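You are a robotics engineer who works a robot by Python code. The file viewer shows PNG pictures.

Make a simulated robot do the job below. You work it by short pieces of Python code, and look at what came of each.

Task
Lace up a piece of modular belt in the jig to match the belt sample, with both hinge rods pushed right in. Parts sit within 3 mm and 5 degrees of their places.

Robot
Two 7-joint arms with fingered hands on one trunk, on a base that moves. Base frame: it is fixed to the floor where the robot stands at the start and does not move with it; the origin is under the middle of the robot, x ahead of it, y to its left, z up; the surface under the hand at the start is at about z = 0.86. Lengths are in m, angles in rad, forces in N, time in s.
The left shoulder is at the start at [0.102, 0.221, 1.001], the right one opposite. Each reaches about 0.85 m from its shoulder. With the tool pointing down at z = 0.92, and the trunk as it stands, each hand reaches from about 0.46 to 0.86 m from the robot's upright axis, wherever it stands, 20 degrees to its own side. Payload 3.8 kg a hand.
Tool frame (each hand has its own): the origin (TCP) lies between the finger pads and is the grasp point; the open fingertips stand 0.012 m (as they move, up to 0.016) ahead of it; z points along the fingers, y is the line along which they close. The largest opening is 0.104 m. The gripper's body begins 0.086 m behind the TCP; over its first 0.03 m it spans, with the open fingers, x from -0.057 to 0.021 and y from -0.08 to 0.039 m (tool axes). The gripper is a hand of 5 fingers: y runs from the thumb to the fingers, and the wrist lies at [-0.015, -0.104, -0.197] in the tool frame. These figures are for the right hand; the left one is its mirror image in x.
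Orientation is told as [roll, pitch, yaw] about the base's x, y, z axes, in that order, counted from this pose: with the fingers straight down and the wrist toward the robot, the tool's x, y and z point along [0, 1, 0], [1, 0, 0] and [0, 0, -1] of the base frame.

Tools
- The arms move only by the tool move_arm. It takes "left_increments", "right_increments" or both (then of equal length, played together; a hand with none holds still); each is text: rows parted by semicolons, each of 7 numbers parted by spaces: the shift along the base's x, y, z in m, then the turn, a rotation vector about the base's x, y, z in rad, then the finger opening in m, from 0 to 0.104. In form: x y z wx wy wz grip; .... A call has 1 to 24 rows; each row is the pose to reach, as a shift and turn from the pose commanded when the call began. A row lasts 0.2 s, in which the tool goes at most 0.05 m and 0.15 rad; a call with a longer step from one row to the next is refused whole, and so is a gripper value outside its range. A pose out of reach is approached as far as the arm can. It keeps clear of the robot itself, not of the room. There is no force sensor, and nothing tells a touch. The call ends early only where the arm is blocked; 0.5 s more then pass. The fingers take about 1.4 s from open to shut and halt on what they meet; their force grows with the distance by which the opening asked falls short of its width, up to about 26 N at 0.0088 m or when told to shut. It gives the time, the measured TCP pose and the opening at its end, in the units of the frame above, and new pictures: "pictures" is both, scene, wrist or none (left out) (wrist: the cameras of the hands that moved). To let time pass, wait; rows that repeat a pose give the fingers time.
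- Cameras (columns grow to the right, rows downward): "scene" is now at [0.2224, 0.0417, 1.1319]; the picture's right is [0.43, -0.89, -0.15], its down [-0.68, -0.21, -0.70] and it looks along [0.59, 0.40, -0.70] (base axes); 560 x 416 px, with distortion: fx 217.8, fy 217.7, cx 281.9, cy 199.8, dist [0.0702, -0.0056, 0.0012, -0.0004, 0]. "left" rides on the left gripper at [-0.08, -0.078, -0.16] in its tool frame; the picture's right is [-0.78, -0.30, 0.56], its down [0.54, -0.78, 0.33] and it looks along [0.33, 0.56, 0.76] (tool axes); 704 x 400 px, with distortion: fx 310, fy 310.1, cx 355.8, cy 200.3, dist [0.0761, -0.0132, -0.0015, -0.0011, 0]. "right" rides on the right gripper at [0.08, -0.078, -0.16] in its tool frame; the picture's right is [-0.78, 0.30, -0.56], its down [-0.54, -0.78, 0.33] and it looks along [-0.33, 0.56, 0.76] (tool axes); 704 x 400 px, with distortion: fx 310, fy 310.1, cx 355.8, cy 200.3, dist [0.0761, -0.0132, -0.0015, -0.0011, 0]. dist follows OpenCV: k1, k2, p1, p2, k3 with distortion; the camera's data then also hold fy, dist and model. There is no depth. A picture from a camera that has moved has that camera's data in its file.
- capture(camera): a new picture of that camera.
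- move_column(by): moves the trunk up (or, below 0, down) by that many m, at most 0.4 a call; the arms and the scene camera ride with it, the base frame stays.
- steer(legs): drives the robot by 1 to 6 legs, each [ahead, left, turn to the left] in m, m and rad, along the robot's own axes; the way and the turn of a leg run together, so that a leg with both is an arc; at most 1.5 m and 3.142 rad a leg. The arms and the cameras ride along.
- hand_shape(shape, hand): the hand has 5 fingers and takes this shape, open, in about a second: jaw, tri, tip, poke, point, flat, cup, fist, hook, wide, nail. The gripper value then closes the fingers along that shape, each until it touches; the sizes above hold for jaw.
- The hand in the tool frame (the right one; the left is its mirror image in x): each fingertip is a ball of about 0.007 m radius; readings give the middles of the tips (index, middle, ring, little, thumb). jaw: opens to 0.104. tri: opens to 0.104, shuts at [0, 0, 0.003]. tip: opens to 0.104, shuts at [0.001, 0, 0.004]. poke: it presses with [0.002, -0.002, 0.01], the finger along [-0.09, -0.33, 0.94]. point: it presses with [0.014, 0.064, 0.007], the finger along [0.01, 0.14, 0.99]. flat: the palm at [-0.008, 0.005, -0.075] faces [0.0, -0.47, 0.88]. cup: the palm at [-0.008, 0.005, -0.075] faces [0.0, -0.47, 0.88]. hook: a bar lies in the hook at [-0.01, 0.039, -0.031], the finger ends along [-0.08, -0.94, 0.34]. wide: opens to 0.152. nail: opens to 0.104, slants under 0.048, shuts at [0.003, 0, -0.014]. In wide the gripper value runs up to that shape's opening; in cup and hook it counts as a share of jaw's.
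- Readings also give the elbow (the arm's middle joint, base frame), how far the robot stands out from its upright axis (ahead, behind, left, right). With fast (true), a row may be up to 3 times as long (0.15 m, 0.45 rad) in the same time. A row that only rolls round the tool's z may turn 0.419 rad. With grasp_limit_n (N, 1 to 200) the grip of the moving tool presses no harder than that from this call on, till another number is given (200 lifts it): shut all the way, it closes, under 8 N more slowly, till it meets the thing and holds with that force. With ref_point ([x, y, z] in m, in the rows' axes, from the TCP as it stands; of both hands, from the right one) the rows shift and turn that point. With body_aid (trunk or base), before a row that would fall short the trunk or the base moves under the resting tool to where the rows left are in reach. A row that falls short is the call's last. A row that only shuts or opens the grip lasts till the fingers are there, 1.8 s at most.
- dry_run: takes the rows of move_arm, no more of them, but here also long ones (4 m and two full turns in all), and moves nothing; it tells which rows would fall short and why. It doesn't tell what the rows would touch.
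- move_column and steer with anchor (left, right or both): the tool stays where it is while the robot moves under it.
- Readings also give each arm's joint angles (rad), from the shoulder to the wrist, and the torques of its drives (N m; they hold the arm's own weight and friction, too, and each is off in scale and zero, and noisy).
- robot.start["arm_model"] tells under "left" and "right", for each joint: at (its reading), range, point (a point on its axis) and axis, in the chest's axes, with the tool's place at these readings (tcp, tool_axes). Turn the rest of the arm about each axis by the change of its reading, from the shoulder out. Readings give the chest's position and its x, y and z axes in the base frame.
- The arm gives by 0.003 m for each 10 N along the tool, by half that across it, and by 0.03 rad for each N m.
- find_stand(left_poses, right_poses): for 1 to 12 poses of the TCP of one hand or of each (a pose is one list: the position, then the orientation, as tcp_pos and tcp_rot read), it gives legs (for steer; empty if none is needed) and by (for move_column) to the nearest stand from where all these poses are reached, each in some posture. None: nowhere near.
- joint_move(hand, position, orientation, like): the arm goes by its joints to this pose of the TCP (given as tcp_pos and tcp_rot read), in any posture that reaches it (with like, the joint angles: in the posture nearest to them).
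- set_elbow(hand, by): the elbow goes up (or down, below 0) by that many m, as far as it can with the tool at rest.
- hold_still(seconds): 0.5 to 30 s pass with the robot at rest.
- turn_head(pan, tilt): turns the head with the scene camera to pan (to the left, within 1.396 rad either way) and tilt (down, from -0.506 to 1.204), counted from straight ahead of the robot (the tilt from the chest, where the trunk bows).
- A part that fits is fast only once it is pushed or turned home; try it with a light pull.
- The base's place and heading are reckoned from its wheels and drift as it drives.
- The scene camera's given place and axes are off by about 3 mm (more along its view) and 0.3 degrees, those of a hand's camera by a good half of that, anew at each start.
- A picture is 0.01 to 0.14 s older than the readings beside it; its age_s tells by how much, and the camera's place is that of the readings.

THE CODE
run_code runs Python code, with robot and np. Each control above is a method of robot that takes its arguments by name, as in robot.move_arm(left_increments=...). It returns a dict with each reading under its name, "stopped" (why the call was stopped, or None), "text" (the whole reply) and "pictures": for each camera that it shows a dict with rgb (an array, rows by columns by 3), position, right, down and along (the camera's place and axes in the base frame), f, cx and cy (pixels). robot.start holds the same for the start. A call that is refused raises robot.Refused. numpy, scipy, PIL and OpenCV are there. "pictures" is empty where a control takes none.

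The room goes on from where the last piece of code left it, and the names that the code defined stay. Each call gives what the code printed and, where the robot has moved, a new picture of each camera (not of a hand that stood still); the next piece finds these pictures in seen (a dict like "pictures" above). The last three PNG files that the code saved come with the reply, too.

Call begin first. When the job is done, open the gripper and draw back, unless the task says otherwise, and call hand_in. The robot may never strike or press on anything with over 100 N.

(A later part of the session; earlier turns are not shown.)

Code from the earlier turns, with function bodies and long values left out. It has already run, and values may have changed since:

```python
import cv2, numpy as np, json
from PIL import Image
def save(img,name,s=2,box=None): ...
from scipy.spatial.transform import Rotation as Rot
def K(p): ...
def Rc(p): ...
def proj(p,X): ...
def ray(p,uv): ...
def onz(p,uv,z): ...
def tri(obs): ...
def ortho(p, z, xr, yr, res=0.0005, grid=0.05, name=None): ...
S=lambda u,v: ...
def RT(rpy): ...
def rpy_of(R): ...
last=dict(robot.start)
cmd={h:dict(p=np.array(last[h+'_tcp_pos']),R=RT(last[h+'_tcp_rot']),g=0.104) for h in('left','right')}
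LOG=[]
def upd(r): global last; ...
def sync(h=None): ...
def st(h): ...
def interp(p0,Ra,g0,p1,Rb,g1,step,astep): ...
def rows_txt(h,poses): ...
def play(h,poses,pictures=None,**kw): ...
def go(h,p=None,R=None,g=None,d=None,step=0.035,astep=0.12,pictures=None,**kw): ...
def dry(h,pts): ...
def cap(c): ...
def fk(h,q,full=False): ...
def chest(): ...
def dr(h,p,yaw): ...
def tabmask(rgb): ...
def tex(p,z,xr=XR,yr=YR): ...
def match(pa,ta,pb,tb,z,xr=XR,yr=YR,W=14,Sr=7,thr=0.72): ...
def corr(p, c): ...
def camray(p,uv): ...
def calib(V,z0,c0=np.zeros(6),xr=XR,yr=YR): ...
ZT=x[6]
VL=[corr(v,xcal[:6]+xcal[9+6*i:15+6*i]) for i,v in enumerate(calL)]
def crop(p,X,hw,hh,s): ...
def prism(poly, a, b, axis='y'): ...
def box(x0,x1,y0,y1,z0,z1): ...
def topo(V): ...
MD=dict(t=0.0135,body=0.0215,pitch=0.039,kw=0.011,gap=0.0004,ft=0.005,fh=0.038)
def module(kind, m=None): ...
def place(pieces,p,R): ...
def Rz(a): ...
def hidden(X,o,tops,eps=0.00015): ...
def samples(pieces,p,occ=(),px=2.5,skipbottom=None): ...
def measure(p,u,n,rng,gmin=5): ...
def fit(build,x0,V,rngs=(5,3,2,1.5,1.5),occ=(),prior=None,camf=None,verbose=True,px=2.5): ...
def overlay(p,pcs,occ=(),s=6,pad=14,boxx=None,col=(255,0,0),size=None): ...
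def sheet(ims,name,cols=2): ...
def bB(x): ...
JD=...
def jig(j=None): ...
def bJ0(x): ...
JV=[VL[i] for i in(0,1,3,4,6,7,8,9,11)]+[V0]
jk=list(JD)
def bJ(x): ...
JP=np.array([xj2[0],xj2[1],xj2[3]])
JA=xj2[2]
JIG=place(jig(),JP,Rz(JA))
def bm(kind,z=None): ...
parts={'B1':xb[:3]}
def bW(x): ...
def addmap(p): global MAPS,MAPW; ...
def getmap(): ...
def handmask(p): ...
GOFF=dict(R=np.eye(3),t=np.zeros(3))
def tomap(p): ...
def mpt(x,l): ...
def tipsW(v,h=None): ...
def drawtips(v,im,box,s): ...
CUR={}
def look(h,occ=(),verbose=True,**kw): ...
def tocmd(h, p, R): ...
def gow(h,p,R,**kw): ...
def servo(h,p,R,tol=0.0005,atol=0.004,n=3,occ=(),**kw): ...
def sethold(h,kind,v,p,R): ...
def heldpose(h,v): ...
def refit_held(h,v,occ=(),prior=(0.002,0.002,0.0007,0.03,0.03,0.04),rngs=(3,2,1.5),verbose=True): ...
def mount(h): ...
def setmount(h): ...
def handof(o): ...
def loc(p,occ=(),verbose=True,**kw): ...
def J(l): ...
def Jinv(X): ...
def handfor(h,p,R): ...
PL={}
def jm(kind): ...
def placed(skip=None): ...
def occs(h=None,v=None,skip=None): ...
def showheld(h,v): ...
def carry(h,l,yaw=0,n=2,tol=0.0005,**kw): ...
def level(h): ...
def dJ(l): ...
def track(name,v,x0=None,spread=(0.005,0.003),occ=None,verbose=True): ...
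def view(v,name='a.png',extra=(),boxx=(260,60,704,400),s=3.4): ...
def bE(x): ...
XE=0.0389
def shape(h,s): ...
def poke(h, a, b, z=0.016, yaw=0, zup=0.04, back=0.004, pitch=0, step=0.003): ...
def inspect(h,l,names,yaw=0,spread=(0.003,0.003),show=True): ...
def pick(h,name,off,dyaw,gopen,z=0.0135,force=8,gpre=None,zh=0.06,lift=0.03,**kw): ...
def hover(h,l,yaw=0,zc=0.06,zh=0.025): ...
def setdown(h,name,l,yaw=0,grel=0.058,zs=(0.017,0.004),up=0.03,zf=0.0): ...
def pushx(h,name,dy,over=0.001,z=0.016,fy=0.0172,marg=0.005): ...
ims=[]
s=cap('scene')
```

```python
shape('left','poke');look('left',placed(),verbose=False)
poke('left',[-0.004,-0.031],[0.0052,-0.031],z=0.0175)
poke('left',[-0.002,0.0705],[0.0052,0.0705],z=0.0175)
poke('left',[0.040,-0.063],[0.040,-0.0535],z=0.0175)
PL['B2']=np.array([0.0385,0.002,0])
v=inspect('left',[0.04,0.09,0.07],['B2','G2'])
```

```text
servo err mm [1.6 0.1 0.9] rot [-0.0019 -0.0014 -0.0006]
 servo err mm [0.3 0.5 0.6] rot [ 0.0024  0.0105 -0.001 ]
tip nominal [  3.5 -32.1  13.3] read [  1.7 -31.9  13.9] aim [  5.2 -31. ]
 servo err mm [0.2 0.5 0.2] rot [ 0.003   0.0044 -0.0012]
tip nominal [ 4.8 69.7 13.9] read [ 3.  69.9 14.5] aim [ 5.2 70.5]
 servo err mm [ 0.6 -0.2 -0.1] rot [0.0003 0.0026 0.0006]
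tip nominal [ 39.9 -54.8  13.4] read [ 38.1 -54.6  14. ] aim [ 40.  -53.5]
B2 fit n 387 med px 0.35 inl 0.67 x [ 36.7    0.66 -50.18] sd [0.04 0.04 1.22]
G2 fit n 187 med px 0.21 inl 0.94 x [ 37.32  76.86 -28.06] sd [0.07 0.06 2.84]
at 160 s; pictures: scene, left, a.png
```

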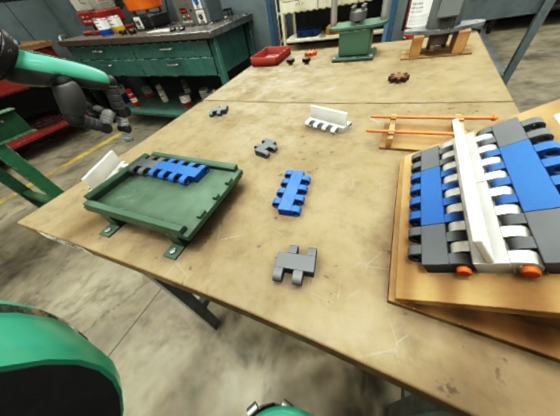

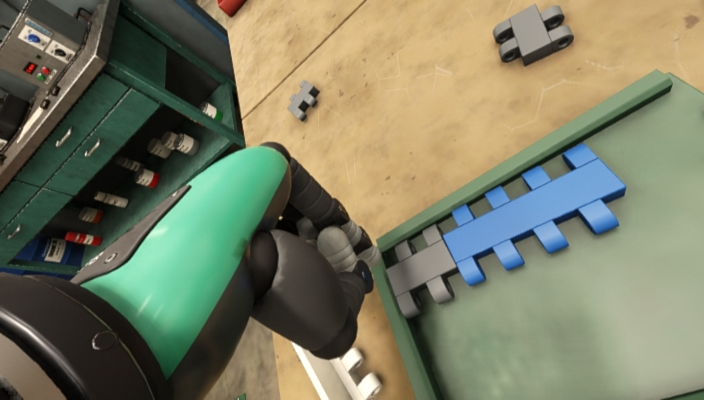

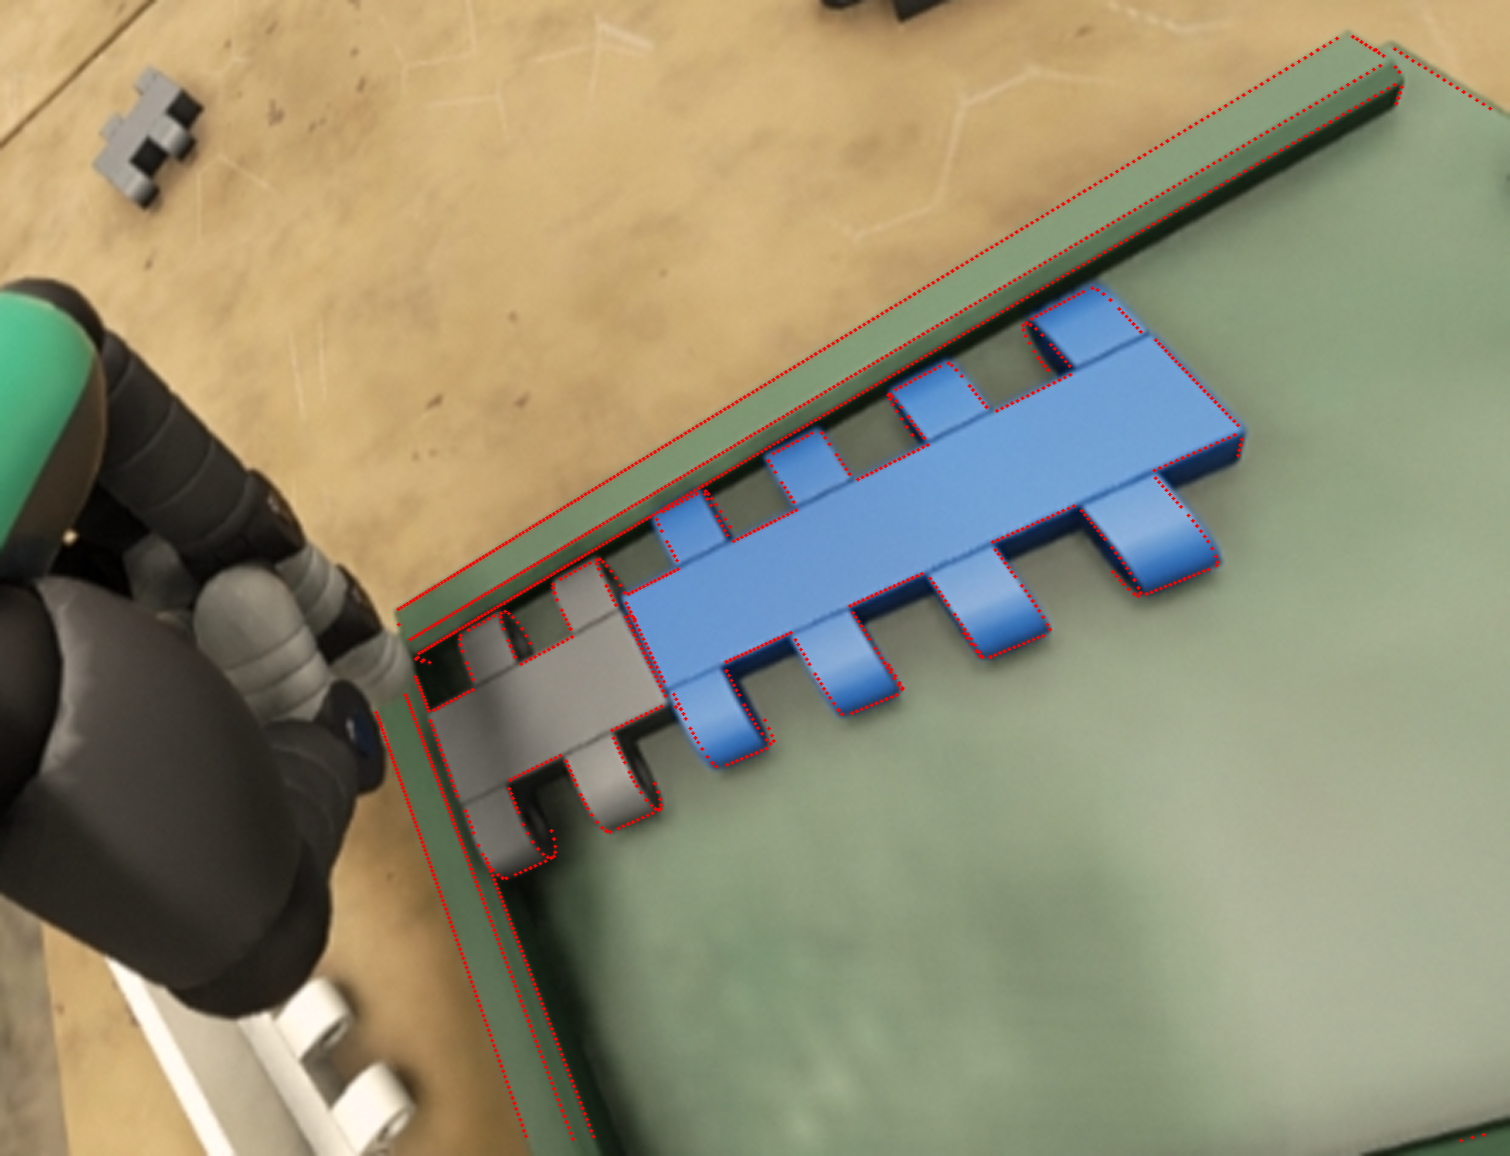

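```python
Vs=[CUR['left']]
for l,yw in(([0.05,0.0,0.075],0),([0.0,0.0,0.07],-1.0),([0.03,0.09,0.07],-1.3)):
    gow('left',J(l),[0,0,JA+yw]);Vs.append(look('left',placed(),verbose=False,usejig=False))
Vs[0]=loc(LOG[Vs[0]['id']],placed(),usejig=False)
def bBz(x):
    m=dict(MD);m['t']=x[5];pc=[v*[1,x[4],1] for v in module('B',m)];return place(pc,J([x[0],x[1],x[3]]),Rz(JA+x[2]))
xz=fit(bBz,np.r_[PL['B2'],0,1,MD['t']],Vs,rngs=(2,1.5,1.5),occ=JIG+placed('B2'))
def bGz(x): return place(module('G'),J([x[0],x[1],x[3]]),Rz(JA+x[2]))
fit(bGz,np.r_[PL['G2'],0],Vs,rngs=(2,1.5,1.5),occ=JIG+placed('G2'))
fit(lambda x:[(v-JP)@Rz(x[2]).T+JP+[x[0],x[1],x[3]] for v in JIG],np.zeros(4),Vs,rngs=(2,1.5),occ=placed())
sheet([overlay(v,bBz(xz),occ=JIG+placed('B2'),size=(800,600)) for v in Vs],'a.png')
```

```text
loc left id 100 shift mm [-1.1 -0.7  0.2] hand [415.7 477.4 967.6] [ 0.0002 -0.0034  0.0634] vs cmd [11.6 -0.4  2. ]
fit n 1108 med px 0.20 inl 0.86 x [  36.51    0.62  -50.42    1.68 1011.3    14.52] sd [0.03 0.02 0.72 0.1  0.74 0.09]
fit n 396 med px 0.24 inl 0.88 x [ 37.03  76.42 -24.56   1.28] sd [0.07 0.05 2.03 0.13]
fit n 2569 med px 0.27 inl 0.89 x [ 0.39  0.1  -1.17 -0.01] sd [0.02 0.02 0.24 0.05]
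at 164 s; pictures: scene, left, a.png
```

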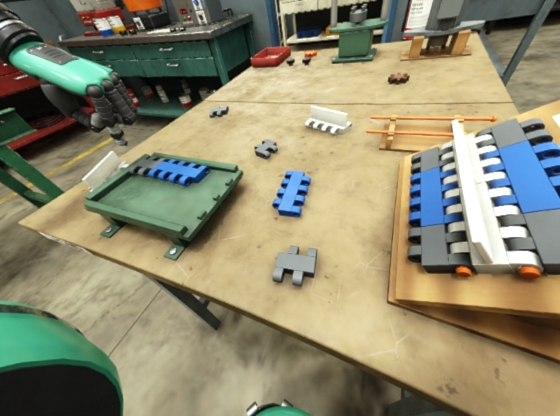

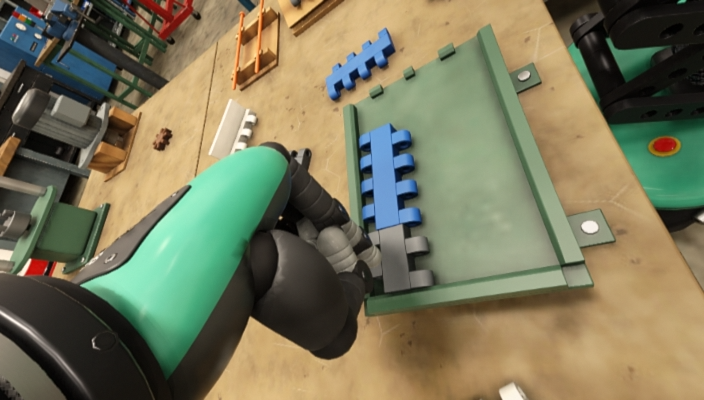

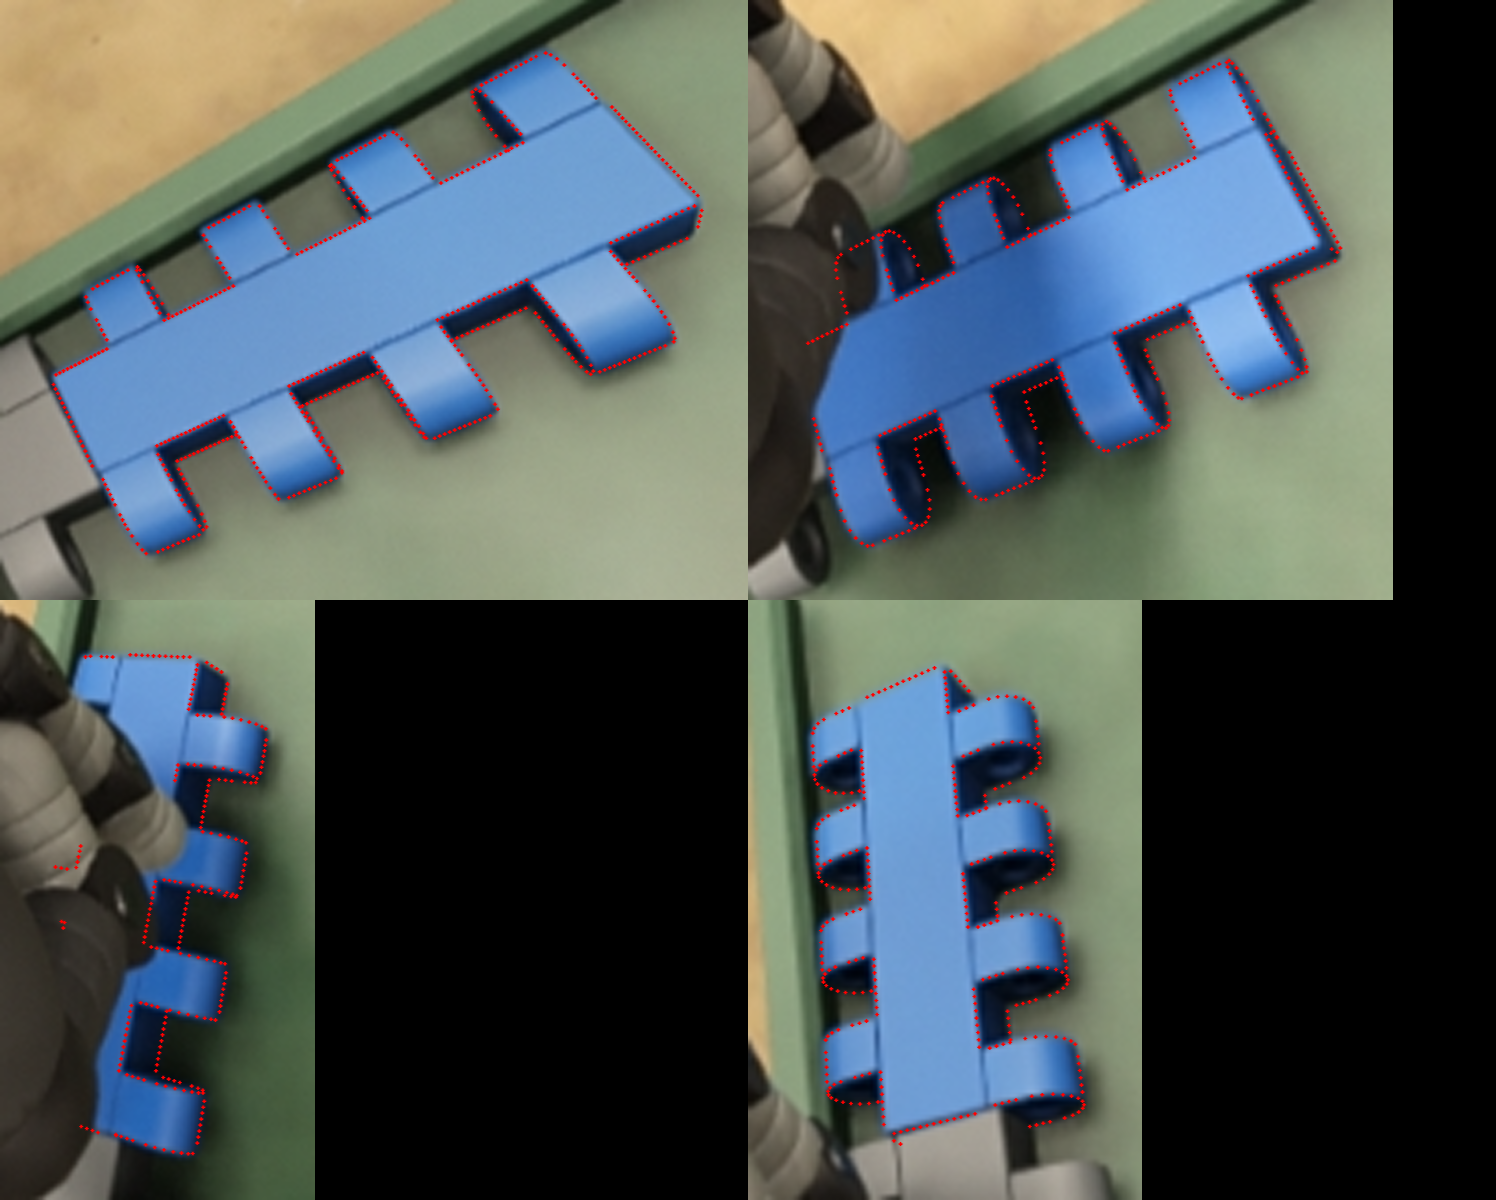

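```python
MD['kp']=0.0253
def module(kind,m=None):
    m=m or MD;n=2 if kind=='G' else 4;W=n*m['kp'];t=m['t'];r=t/2;hb=m['body']/2;hp=m['pitch']/2;g=m['gap']/2
    out=[box(-hb,hb,-W/2+g,W/2-g,0,t)]
    an=np.linspace(-np.pi/2,np.pi/2,13)
    pol=[(hb,0)]+[(hp+r*np.cos(a),r+r*np.sin(a)) for a in an]+[(hb,t)]
    for i in range(n):
        yc=-W/2+m['kp']*(0.25+i)
        v=prism(pol,yc-m['kw']/2,yc+m['kw']/2);out.append(v);out.append(v*np.array([-1,-1,1]))
    if kind=='W': out.append(box(-m['ft']/2,m['ft']/2,-W/2+g,W/2-g,t,m['fh']))
    return out
keys=['t','body','pitch','kw','gap','kp']
def gen(k,fr):
    def b(x):
        m=dict(MD);m.update(zip(keys,x[4:]));pc=module(k,m)
        return place(pc,np.array([x[0],x[1],ZT+x[3]]),Rz(x[2])) if fr=='t' else place(pc,J([x[0],x[1],x[3]]),Rz(JA+x[2]))
    return b
m0=[MD[k] for k in keys];print(keys)
fit(gen('B','t'),np.r_[parts['B1'],0,m0],[VL[i] for i in(1,2,3,4,5,6,8,9,11)],rngs=(2,1.5,1.2,1.2))
fit(gen('B','j'),np.r_[xz[:4],m0],Vs,rngs=(2,1.5,1.2,1.2),occ=JIG+placed('B2'))
fit(gen('G','t'),np.r_[parts['G3'],0,m0],[VL[i] for i in(0,1,2,3,9,10,11)],rngs=(2,1.5,1.2,1.2))
fit(gen('G','t'),np.r_[parts['G1'],0,m0],[VL[i] for i in(4,5,7)],rngs=(2,1.5,1.2,1.2))
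fit(gen('W','t'),np.r_[parts['W1'],0,m0],[VL[i] for i in(1,2,3,8,9,10,11)],rngs=(2,1.5,1.2,1.2))
Vall=Vs+[loc(LOG[i],placed(),usejig=False,verbose=False) for i in(41,44,50,76,79,81)]+JV
JD.update(eh=0.0137,ecw=0.0025,ech=0.003,ew=0.0112,wh=0.0098,lh=0.0062,pt=0.006)
def jig(j=None):
    j=j or JD;hx,hy=j['hx'],j['hy'];o=[]
    o.append(box(-hx-j['ww'],hx+j['ww'],j['py0'],hy+j['ew'],-j['pt'],0))
    pol=[(hx,0),(hx+j['ww'],0),(hx+j['ww'],j['wh']),(hx+j['cw'],j['wh']),(hx,j['wh']-j['ch'])]
    w=prism(pol,j['wy0'],j['wy1']);o+=[w,w*np.array([-1,1,1])]
    o.append(prism([(hy,0),(hy+j['ew'],0),(hy+j['ew'],j['eh']),(hy+j['ecw'],j['eh']),(hy,j['eh']-j['ech'])],-hx,hx,'x'))
    lp=[(-hy,0),(-hy-j['lw'],0),(-hy-j['lw'],j['lh']),(-hy-j['lcw'],j['lh']),(-hy,j['lh']-j['lch'])]
    for c,w in((-j['l1'],j['l1w']),(0,j['l2w']),(j['l1'],j['l1w'])): o.append(prism(lp,c-w,c+w,'x'))
    return o
xj3=fit(bJ,np.r_[JP[0],JP[1],JA,0.8994,[JD[k] for k in jk]],Vall,rngs=(2,1.5,1.2),prior=[1]*3+[0.00001]+[0.001]*len(jk),occ=placed(),px=4)
print({k:float(v) for k,v in zip(jk,np.round(xj3[4:]*1000,1))})
sheet([overlay(v,bJ(xj3),occ=placed(),size=(900,640)) for v in Vs],'a.png')
```

```text
['t', 'body', 'pitch', 'kw', 'gap', 'kp']
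fit n 2530 med px 0.15 inl 0.96 x [ 469.3   185.71 1732.65    0.62   14.04   21.45   38.51   11.33    1.08   25.36] sd [0.02 0.03 0.51 0.11 0.12 0.05 0.14 0.03 0.12 0.01]
fit n 1087 med px 0.15 inl 0.91 x [ 36.56   0.61 -50.15   1.93  14.18  21.6   38.18  11.38   1.24  25.3 ] sd [0.04 0.02 0.7  0.13 0.15 0.07 0.21 0.04 0.18 0.02]
fit n 1009 med px 0.15 inl 0.97 x [ 582.73  303.14 1326.14    0.44   13.88   21.48   38.62   11.43    0.7    25.37] sd [0.07 0.04 1.74 0.17 0.17 0.13 0.22 0.08 0.21 0.07]
fit n 481 med px 0.11 inl 0.97 x [343.88 124.75 215.1    0.67  14.01  21.75  38.3   11.44   0.68  25.33] sd [0.05 0.17 2.05 0.29 0.16 0.15 0.22 0.11 0.22 0.08]
fit n 1381 med px 0.14 inl 0.94 x [ 711.63  200.39 -320.17    0.83   13.41   20.31   36.02   11.68    0.96   25.39] sd [0.13 0.05 1.14 0.15 0.18 0.28 0.25 0.06 0.23 0.03]
fit n 7266 med px 0.22 inl 0.89 x [ 381.34  385.24   62.47  899.4    65.09  101.9    11.79   10.69    3.19    2.64    6.7     7.71    3.19    2.68   13.83   11.72    3.19    2.55 -101.76
 -109.06   38.02    6.86    4.82    9.76  101.71] sd [0.01 0.03 0.13 0.01 0.01 0.03 0.02 0.04 0.02 0.05 0.09 0.06 0.06 0.16 0.08 0.07 0.08 0.13 0.06 0.04 0.04 0.04 0.06 0.2  0.12]
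{'hx': 65.1, 'hy': 101.9, 'ww': 11.8, 'wh': 10.7, 'cw': 3.2, 'ch': 2.6, 'lh': 6.7, 'lw': 7.7, 'lcw': 3.2, 'lch': 2.7, 'eh': 13.8, 'ew': 11.7, 'ecw': 3.2, 'ech': 2.5, 'wy0': -101.8, 'py0': -109.1, 'l1': 38.0, 'l1w': 6.9, 'l2w': 4.8, 'pt': 9.8, 'wy1': 101.7}
at 164 s; pictures: a.png
```

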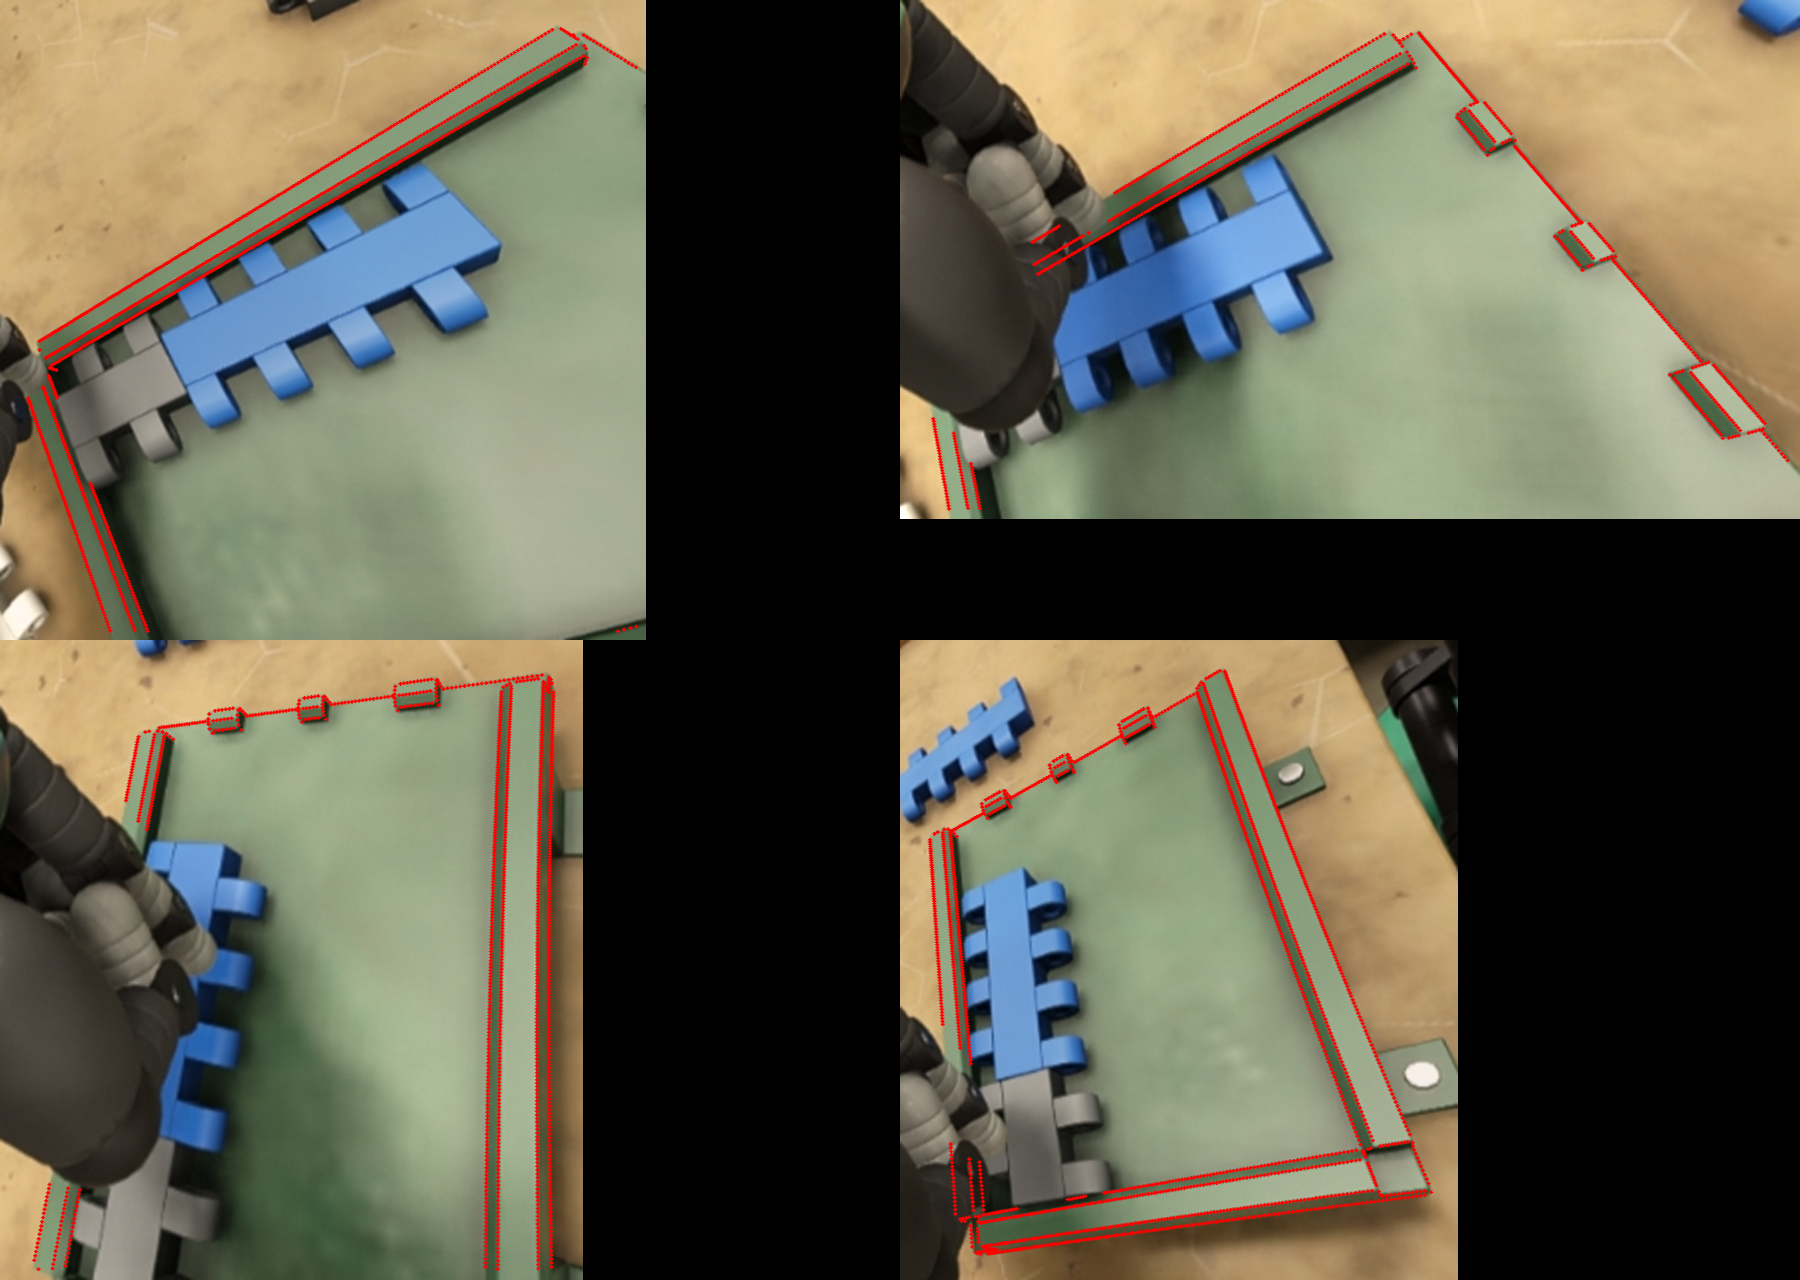

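```python
MD.update(t=0.014,body=0.0215,pitch=0.0383,kw=0.0114,gap=0.0009,kp=0.02537,fh=0.0436)
JD.update(dict(zip(jk,xj3[4:])));JA=xj3[2];JIG=bJ(xj3);JP=np.array([xj3[0],xj3[1],0.9000]);ZM=ZT+0.0006
def bm(kind): return lambda x: place(module(kind),np.array([x[0],x[1],ZM]),Rz(x[2]))
HL=0.02615;XE=0.0389;KQ=MD['kp']/4
for v in Vs:
    v['mask']=v['mask'].copy();cv2.fillPoly(v['mask'],[np.array([(300,200),(350,225),(376,270),(372,310),(330,300)])],1)
track('B2',Vs,spread=(0,0));track('G2',Vs,spread=(0,0))
PK=np.array([-0.002,0.0008,0.0032])
_hm=handmask
def handmask(p):
    m=_hm(p);h=p['cam']
    if h!='scene' and p[h+'_tips'][4][2]<-0.025:
        pl=np.array([(290,200),(350,222),(378,270),(374,312),(330,330)],float)
        if h=='right': pl=pl*[-1,1]+[711.6,0]
        cv2.fillPoly(m,[pl.astype(np.int32)],1)
    return m
def poke(h,a,b,z=0.0125,yaw=0,zup=0.038,back=0.004,pitch=0,step=0.003,extra=0.0015):
    R=Rz(JA+yaw)@RT([0,pitch,0]);pk=PK*([1,1,1] if h=='left' else [-1,1,1]);off=R@pk
    T=lambda q,zz:J([q[0],q[1],zz-0.0032])-off
    u=np.array(b)-np.array(a);u=np.r_[u/np.linalg.norm(u),0]
    gow(h,T(a,zup),R);look(h,placed(),verbose=False)
    servo(h,T(a,z),R,n=2,tol=0.0009,atol=0.012,occ=placed(),step=0.012)
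    gow(h,T(b,z),R,step=step);v=look(h,placed(),verbose=False)
    lag=(np.r_[b,0]-Jinv(v['hp']+v['hR']@pk))@u
    if lag>0.0004:
        go(h,d=dJ(u*min(lag+0.0003,extra)));v=look(h,placed(),verbose=False)
    print('lag %.1f'%(lag*1000),'tip nominal',np.round(Jinv(v['hp']+v['hR']@pk)*1000,1),'read',np.round(Jinv(tipsW(v))[0]*1000,1),'aim',np.array(b)*1000)
    go(h,d=dJ(-u*back));go(h,d=[0,0,zup-z+0.003]);look(h,placed(),verbose=False);return v
gow('left',J([0.0,-0.03,0.06]),[0,0,JA]);look('left',placed(),verbose=False)
poke('left',[-0.003,-0.031],[0.0068,-0.031])
poke('left',[-0.001,0.070],[0.0068,0.070])
poke('left',[0.040,-0.062],[0.040,-0.0545])
PL['B2']=np.array([0.0385,0.0015,0]);PL['G2']=np.array([0.0385,0.0768,0])
v=inspect('left',[0.04,0.09,0.07],['B2','G2'])
```

```text
B2 fit n 1211 med px 0.16 inl 0.88 x [ 36.49   0.84 -48.29] sd [0.02 0.02 0.64]
G2 fit n 452 med px 0.20 inl 0.96 x [ 36.81  76.67 -20.31] sd [0.05 0.04 1.75]
 servo err mm [0.4 0.2 0.2] rot [ 0.0002  0.0018 -0.0023]
lag 0.7 tip nominal [  6.9 -30.8   9.8] read [  4.5 -32.3  10.4] aim [  6.8 -31. ]
 servo err mm [ 0.2 -1.6  0.9] rot [0.0032 0.0021 0.004 ]
 servo err mm [ 0.1 -0.4  0.3] rot [ 0.0026  0.0026 -0.005 ]
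lag 1.0 tip nominal [ 7.7 69.7  9.1] read [ 4.2 68.9  9.7] aim [ 6.8 70. ]
 servo err mm [ 1.  -0.6  0.5] rot [ 0.0056 -0.0035 -0.004 ]
 servo err mm [-0.8 -0.  -0. ] rot [-0.0061 -0.001   0.0046]
lag -0.3 tip nominal [ 40.1 -54.2   8.9] read [ 39.8 -55.   10. ] aim [ 40.  -54.5]
B2 fit n 423 med px 0.16 inl 0.85 x [38.42  1.47  0.61] sd [0.03 0.03 0.9 ]
G2 fit n 190 med px 0.13 inl 0.94 x [38.5  76.85  0.07] sd [0.06 0.05 2.28]
at 185 s; pictures: scene, left, a.png
```

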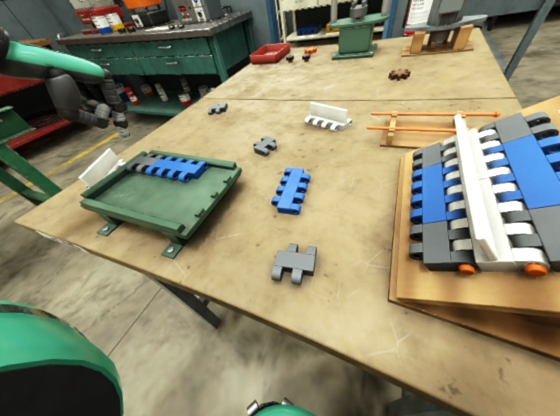

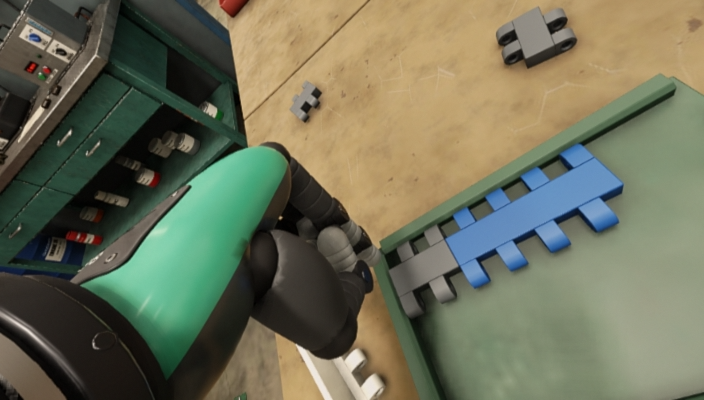

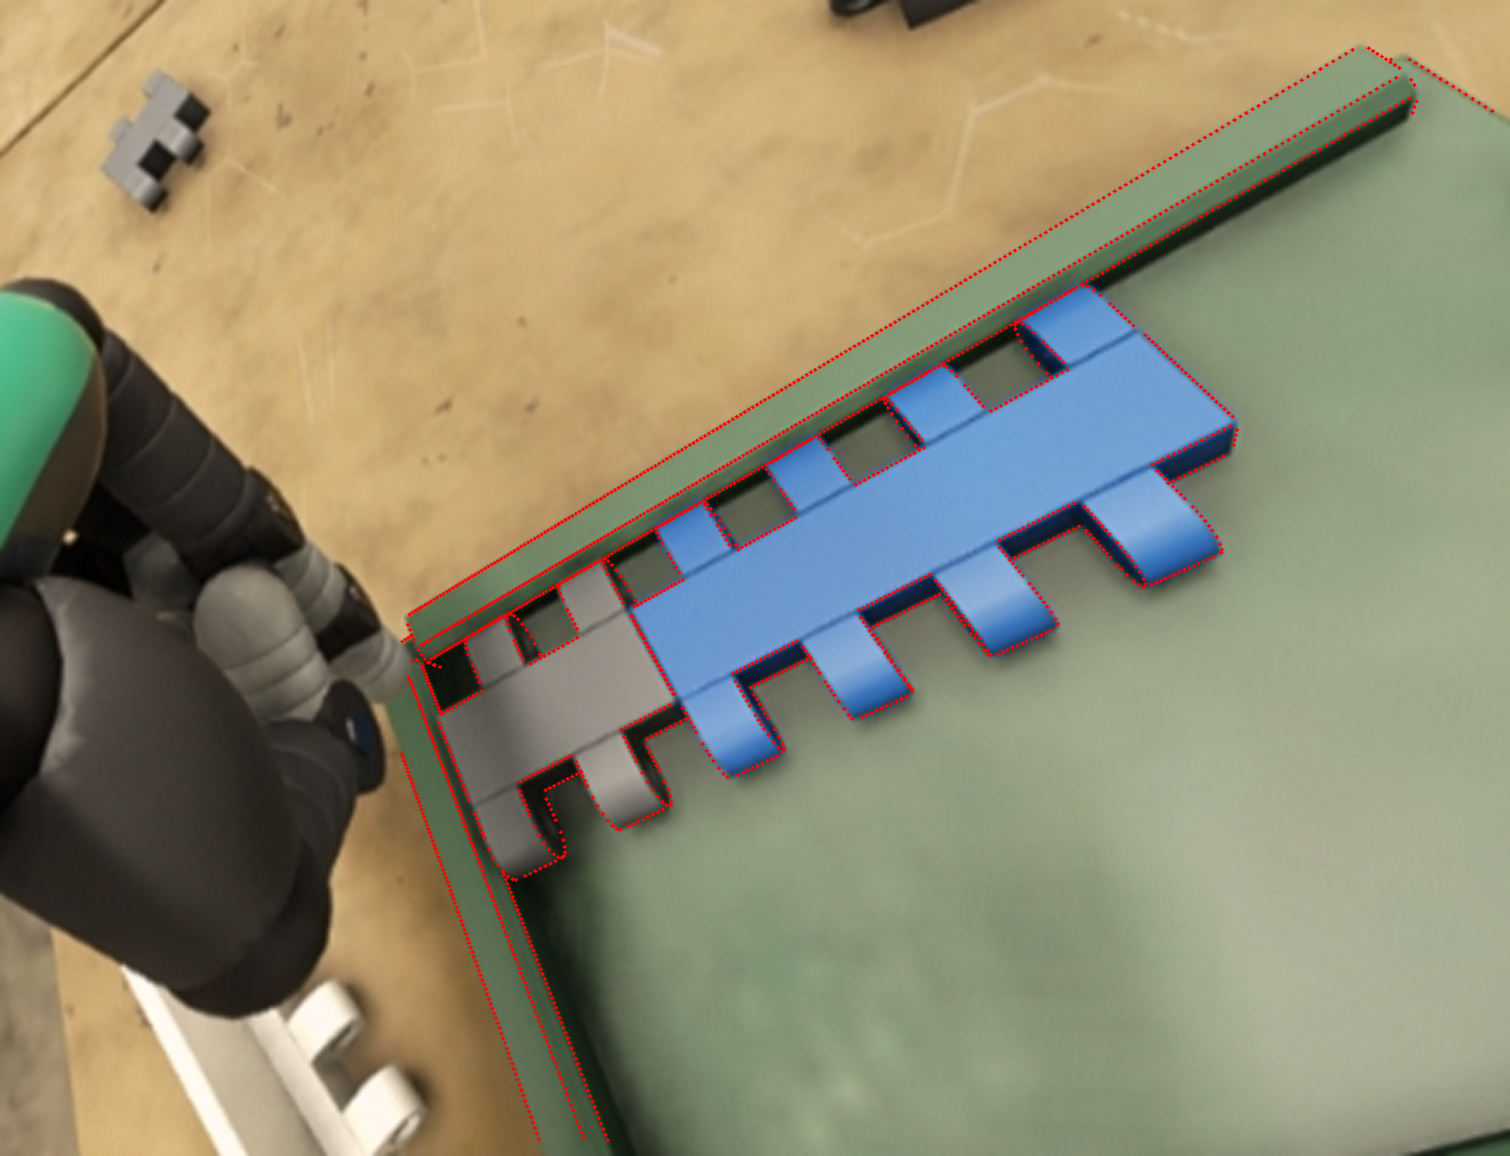

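```python
XE=0.0385
print(dry('right',[([0.42,-0.2,1.2],[0,0,0])])[:200])
go('right',p=[0.42,-0.2,1.2]);st('right')
x=parts['G4']
for dy in(0,-np.pi/2):
    print(dry('left',[(mpt(x,[0,-KQ,0.94]),[0,0,x[2]+dy]),(mpt(x,[0,-KQ,0.872]),[0,0,x[2]+dy])])[:400])
print(dry('left',[(J([0.018,-0.082,0.07]),[0,0,JA]),(J([0.018,-0.082,0.012]),[0,0,JA]),(J([-0.03,-0.07,0.012]),[0,0,JA])])[:300])
```

```text
every row is in reach
right fingertips at the last pose, as now bent (base frame): [[0.478, -0.194, 1.197], [0.479, -0.211, 1.196], [0.479, -0.228, 1.2], [0.477, -0.243, 1.219], [0.361, -0.2, 1.198]]
right pos [ 0.4198 -0.2004  1.2009] rot [0.002 0.002 0.002] open 0.1038 | err mm [-0.2 -0.4  0.9] rot err [0.002 0.002 0.002] t 186.2
left hand would fall short: row 1 (row 1: joint 2 at its end (1 is at the shoulder); short by 0.006 m and 0.0 rad; another posture of the arm reaches the last pose; with body_aid the robot looks for a place from which the rows are in reach)
left fingertips at the last pose, as now bent (base frame): [[0.738, 0.548, 0.872], [0.729, 0.557, 0.922], [0.72, 0.57, 0.929], [0.714, 0.582, 0.936], [0.736, 
left hand would fall short: row 1, 2 (row 1: the arm is stretched; short by 0.109 m and 0.401 rad; no clear posture reaches the last pose from here; it does with the base 0.141 m ahead and 0.141 to the left; with body_aid the robot looks for a place from which the rows are in reach)
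left fingertips at the last pose, as now bent (base frame): [[0.735, 0.548, 0.872], [0.743, 0.557, 0.922], [0.757, 0
left hand would fall short: row 2, 3 (row 2: joint 4 at its end (1 is at the shoulder); short by 0.005 m and 0.0 rad; the last pose is in reach with the trunk moved by -0.1 m; with body_aid the robot looks for a place from which the rows are in reach)
left fingertips at the last pose, as now bent (b
at 186 s; pictures: scene, right
```

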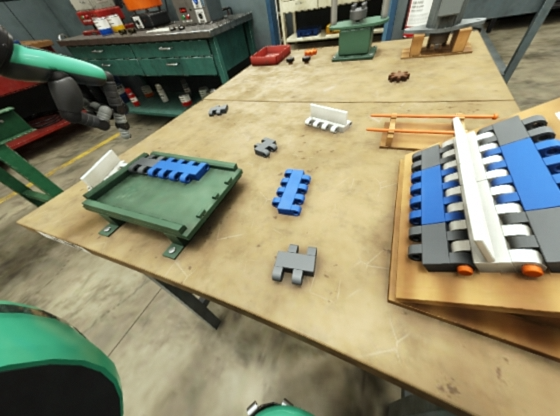

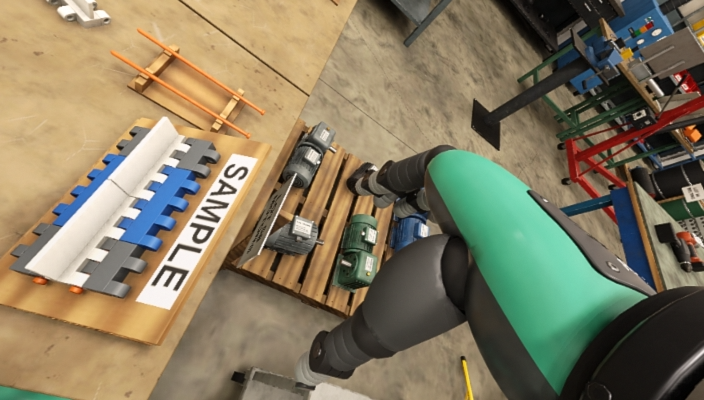

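```python
def after_move(r):
    upd(r);sync();print('base',last['robot x, y, heading'],'chest',last['chest position'],'travel',last['trunk travel left (down, up)'])
def reloc(h):
    p=cap(h)
    for Sr,sg in((20,(0.02,0.03)),(8,(0.005,0.008)),(6,(0.002,0.003))):
        q=tomap(p);o=loc(p,placed(),verbose=False,Sr=Sr,sig=sg,usejig=False)
        dR=Rc(o).T@Rc(q);a=np.arctan2(dR[1,0]-dR[0,1],dR[0,0]+dR[1,1]);Rn=Rz(a)
        tn=o['position']-Rn@q['position'];tn[2]=0
        GOFF['R'],GOFF['t']=Rn@GOFF['R'],Rn@GOFF['t']+tn
        print(' reloc shift',np.round((o['position']-q['position'])*1000,1),'yaw %.4f'%a)
    print('GOFF',GOFF['t'],np.arctan2(GOFF['R'][1,0],GOFF['R'][0,0]))
    return look(h,placed())
def drive(ahead,left,turn=0):
    r=robot.steer(legs=[[ahead,left,turn]]);after_move(r);return r
shape('left','tri')
go('left',p=[0.55,0.30,1.0],R=[0,0,0.1])
v=look('left',placed());addmap(v)
r=drive(-0.02,0.17)
v=reloc('left');view(v,boxx=(0,0,704,400),s=2)
x=parts['G4']
def dryw(h,pts):
    return dry(h,[tocmd(h,p,RT(R) if np.ndim(R)==1 else R) for p,R in pts]).split('\n')[0][:330]
print(dryw('left',[(mpt(x,[0,-KQ,0.94]),[0,0,x[2]]),(mpt(x,[0,-KQ,0.872]),[0,0,x[2]])]))
```

```text
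loc left id 122 shift mm [ 0.2 -0.3 -0.1] hand [ 551.3  299.  1002.9] [-0.0048  0.0087  0.0988] vs cmd [ 1.3 -1.   2.9]
base [-0.0184, 0.1709, 0.001] chest [0.0436, 0.1728, 1.0118] travel [-0.099, 0.358]
 reloc shift [ 0.9 -3.4  0.9] yaw -0.0023
 reloc shift [ 0.  -0.3  0.8] yaw 0.0003
 reloc shift [-0.   0.1  0.9] yaw -0.0001
GOFF [ 0.     -0.0026  0.    ] -0.002119428952035831
loc left id 125 shift mm [-0.1 -0.1  0.8] hand [ 530.7  468.7 1002.7] [-0.0073  0.0037  0.0964] vs cmd [-0.   0.8 -0.7]
every row is in reach
at 191 s; pictures: scene, right, left, a.png
```

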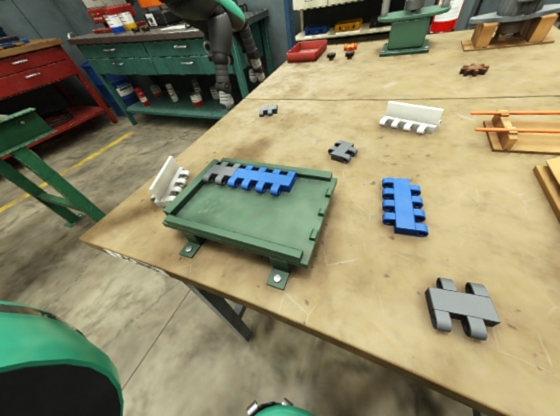

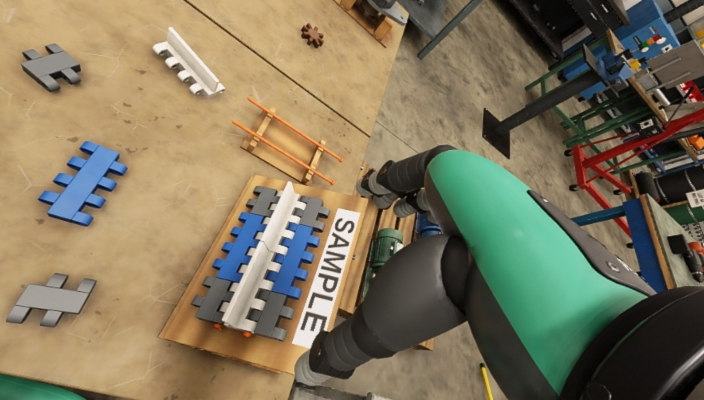

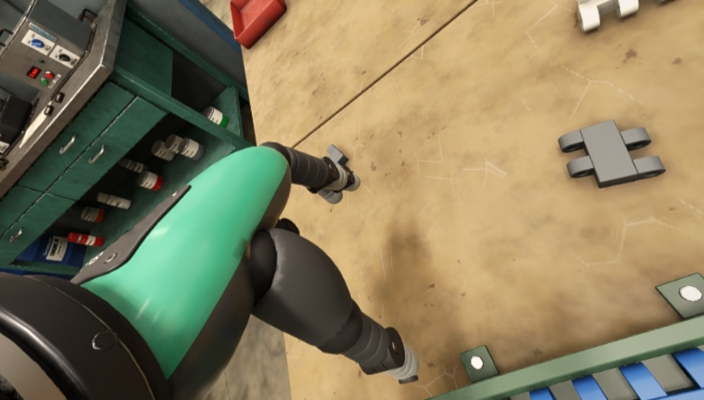

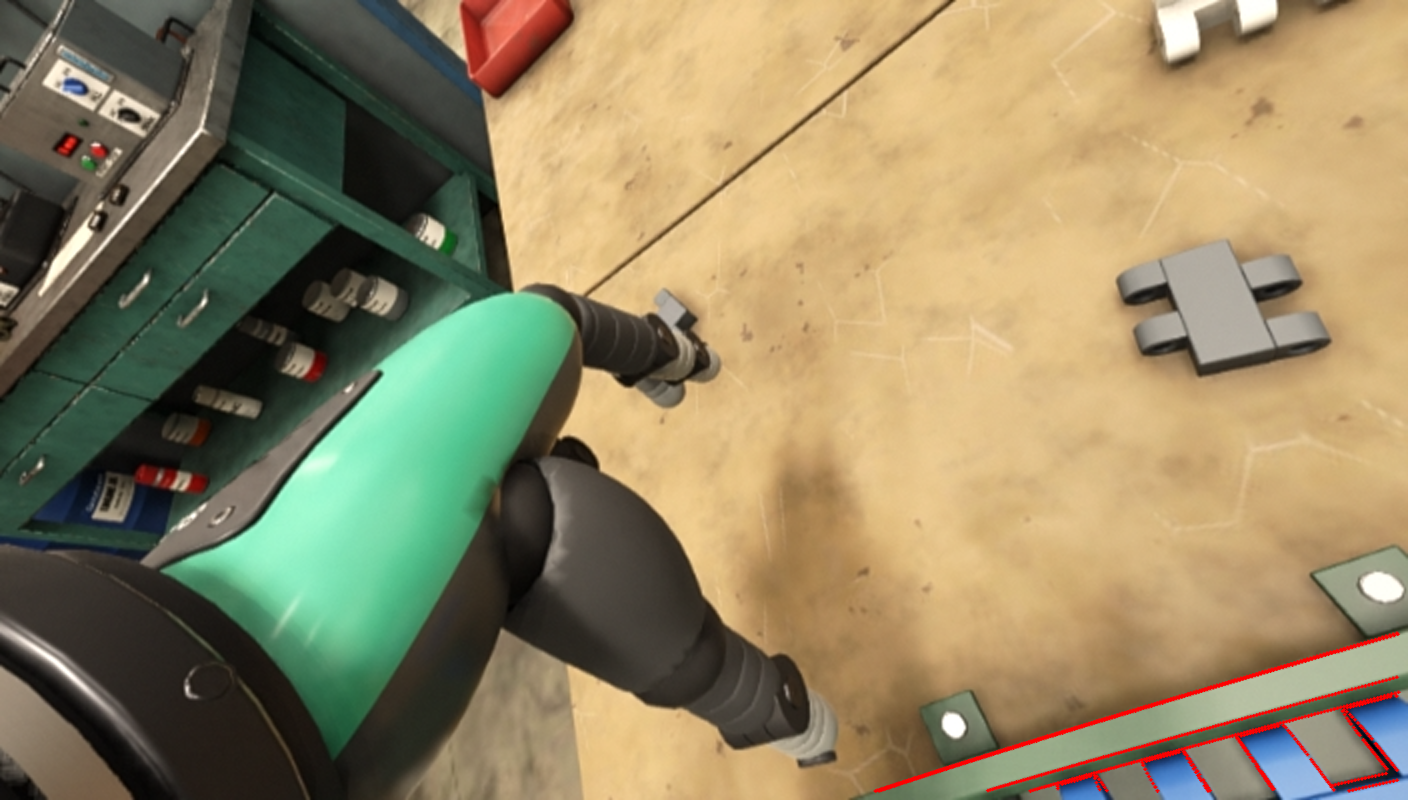

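```python
addmap(v)
def pick(h,name,off,dyaw,gopen,z=0.0128,force=8,gpre=None,zh=0.06,lift=0.03,**kw):
    k=name[0];x=parts[name];R=RT([0,0,x[2]+dyaw])
    gow(h,mpt(x,[off[0],off[1],ZM+zh+z]),R,g=gopen,**kw);v=look(h,placed(),verbose=False)
    x=parts[name]=fit(bm(k),x,[v],rngs=(3,2,1.5),prior=(0.003,0.003,0.03));R=RT([0,0,x[2]+dyaw])
    if fit.inl<0.7: view(v,extra=bm(k)(x));raise Exception('poor fit')
    servo(h,mpt(x,[off[0],off[1],ZM+z+(0.02 if k!='W' else 0.03)]),R,n=2,tol=0.0007,atol=0.01,occ=placed())
    v=servo(h,mpt(x,[off[0],off[1],ZM+z]),R,n=2,tol=0.0008,atol=0.01,occ=placed(),step=0.008)
    if gpre: go(h,g=gpre)
    go(h,g=0.0,grasp_limit_n=force);v=look(h,placed(),verbose=False)
    xg=fit(bm(k),x,[v],rngs=(4,2,1.5),prior=(0.003,0.003,0.05))
    print('opening',last[h+'_opening'],'tips in module frame',np.round((tipsW(v)[[0,1,4]]-mpt(xg,[0,0,ZM]))@Rz(xg[2])*1000,1).tolist())
    sethold(h,k,v,mpt(xg,[0,0,ZM]),Rz(xg[2]))
    go(h,d=[0,0,lift],step=0.008);v=look(h,placed(),verbose=False)
    p,R=refit_held(h,v,prior=(0.002,0.002,0.0003,0.015,0.015,0.04));print('held z',p[2]-ZM,'rot',Rot.from_matrix(R).as_euler('xyz'))
    Image.fromarray(overlay(v,place(module(k),p,R),size=(1200,900),pad=40)).save('a.png')
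    return v
gow('left',[0.66,0.52,0.99],[0,0,0.2]);v=look('left',placed());addmap(v)
parts['G4']=fit(bm('G'),parts['G4'],[v],rngs=(3,2,1.5))
v=pick('left','G4',[0,-KQ],0,0.07,gpre=0.06)
```

```text
loc left id 126 shift mm [-0.2 -0.   0.3] hand [660.8 519.6 990.8] [0.0028 0.0032 0.1991] vs cmd [0.8 0.4 0.1]
fit n 120 med px 0.15 inl 0.97 x [732.56 555.04 412.17] sd [0.16 0.11 4.09]
fit n 152 med px 0.12 inl 0.95 x [732.55 555.03 413.25] sd [0.08 0.06 2.87]
 servo err mm [ 0.9 -0.6  0.1] rot [ 0.0009 -0.0025  0.0007]
 servo err mm [-0.3  0.  -0.1] rot [-0.0023  0.0062  0.0013]
 servo err mm [-0.4  0.4 -0.3] rot [-0.0015 -0.0003  0.0012]
fit n 100 med px 0.14 inl 0.92 x [732.27 555.05 412.77] sd [0.08 0.07 4.37]
opening 0.0471 tips in module frame [[31.2, -13.9, 8.4], [30.4, 2.4, 8.5], [-31.4, -6.7, 9.6]]
fit n 129 med px 0.13 inl 0.91 x [-0.39 -0.06 -0.06 -8.19  2.02  4.52] sd [0.15 0.16 0.3  7.18 6.99 3.92]
held z 0.029987439801389848 rot [-0.0056  0.0006  0.416 ]
at 201 s; pictures: scene, left, a.png
```

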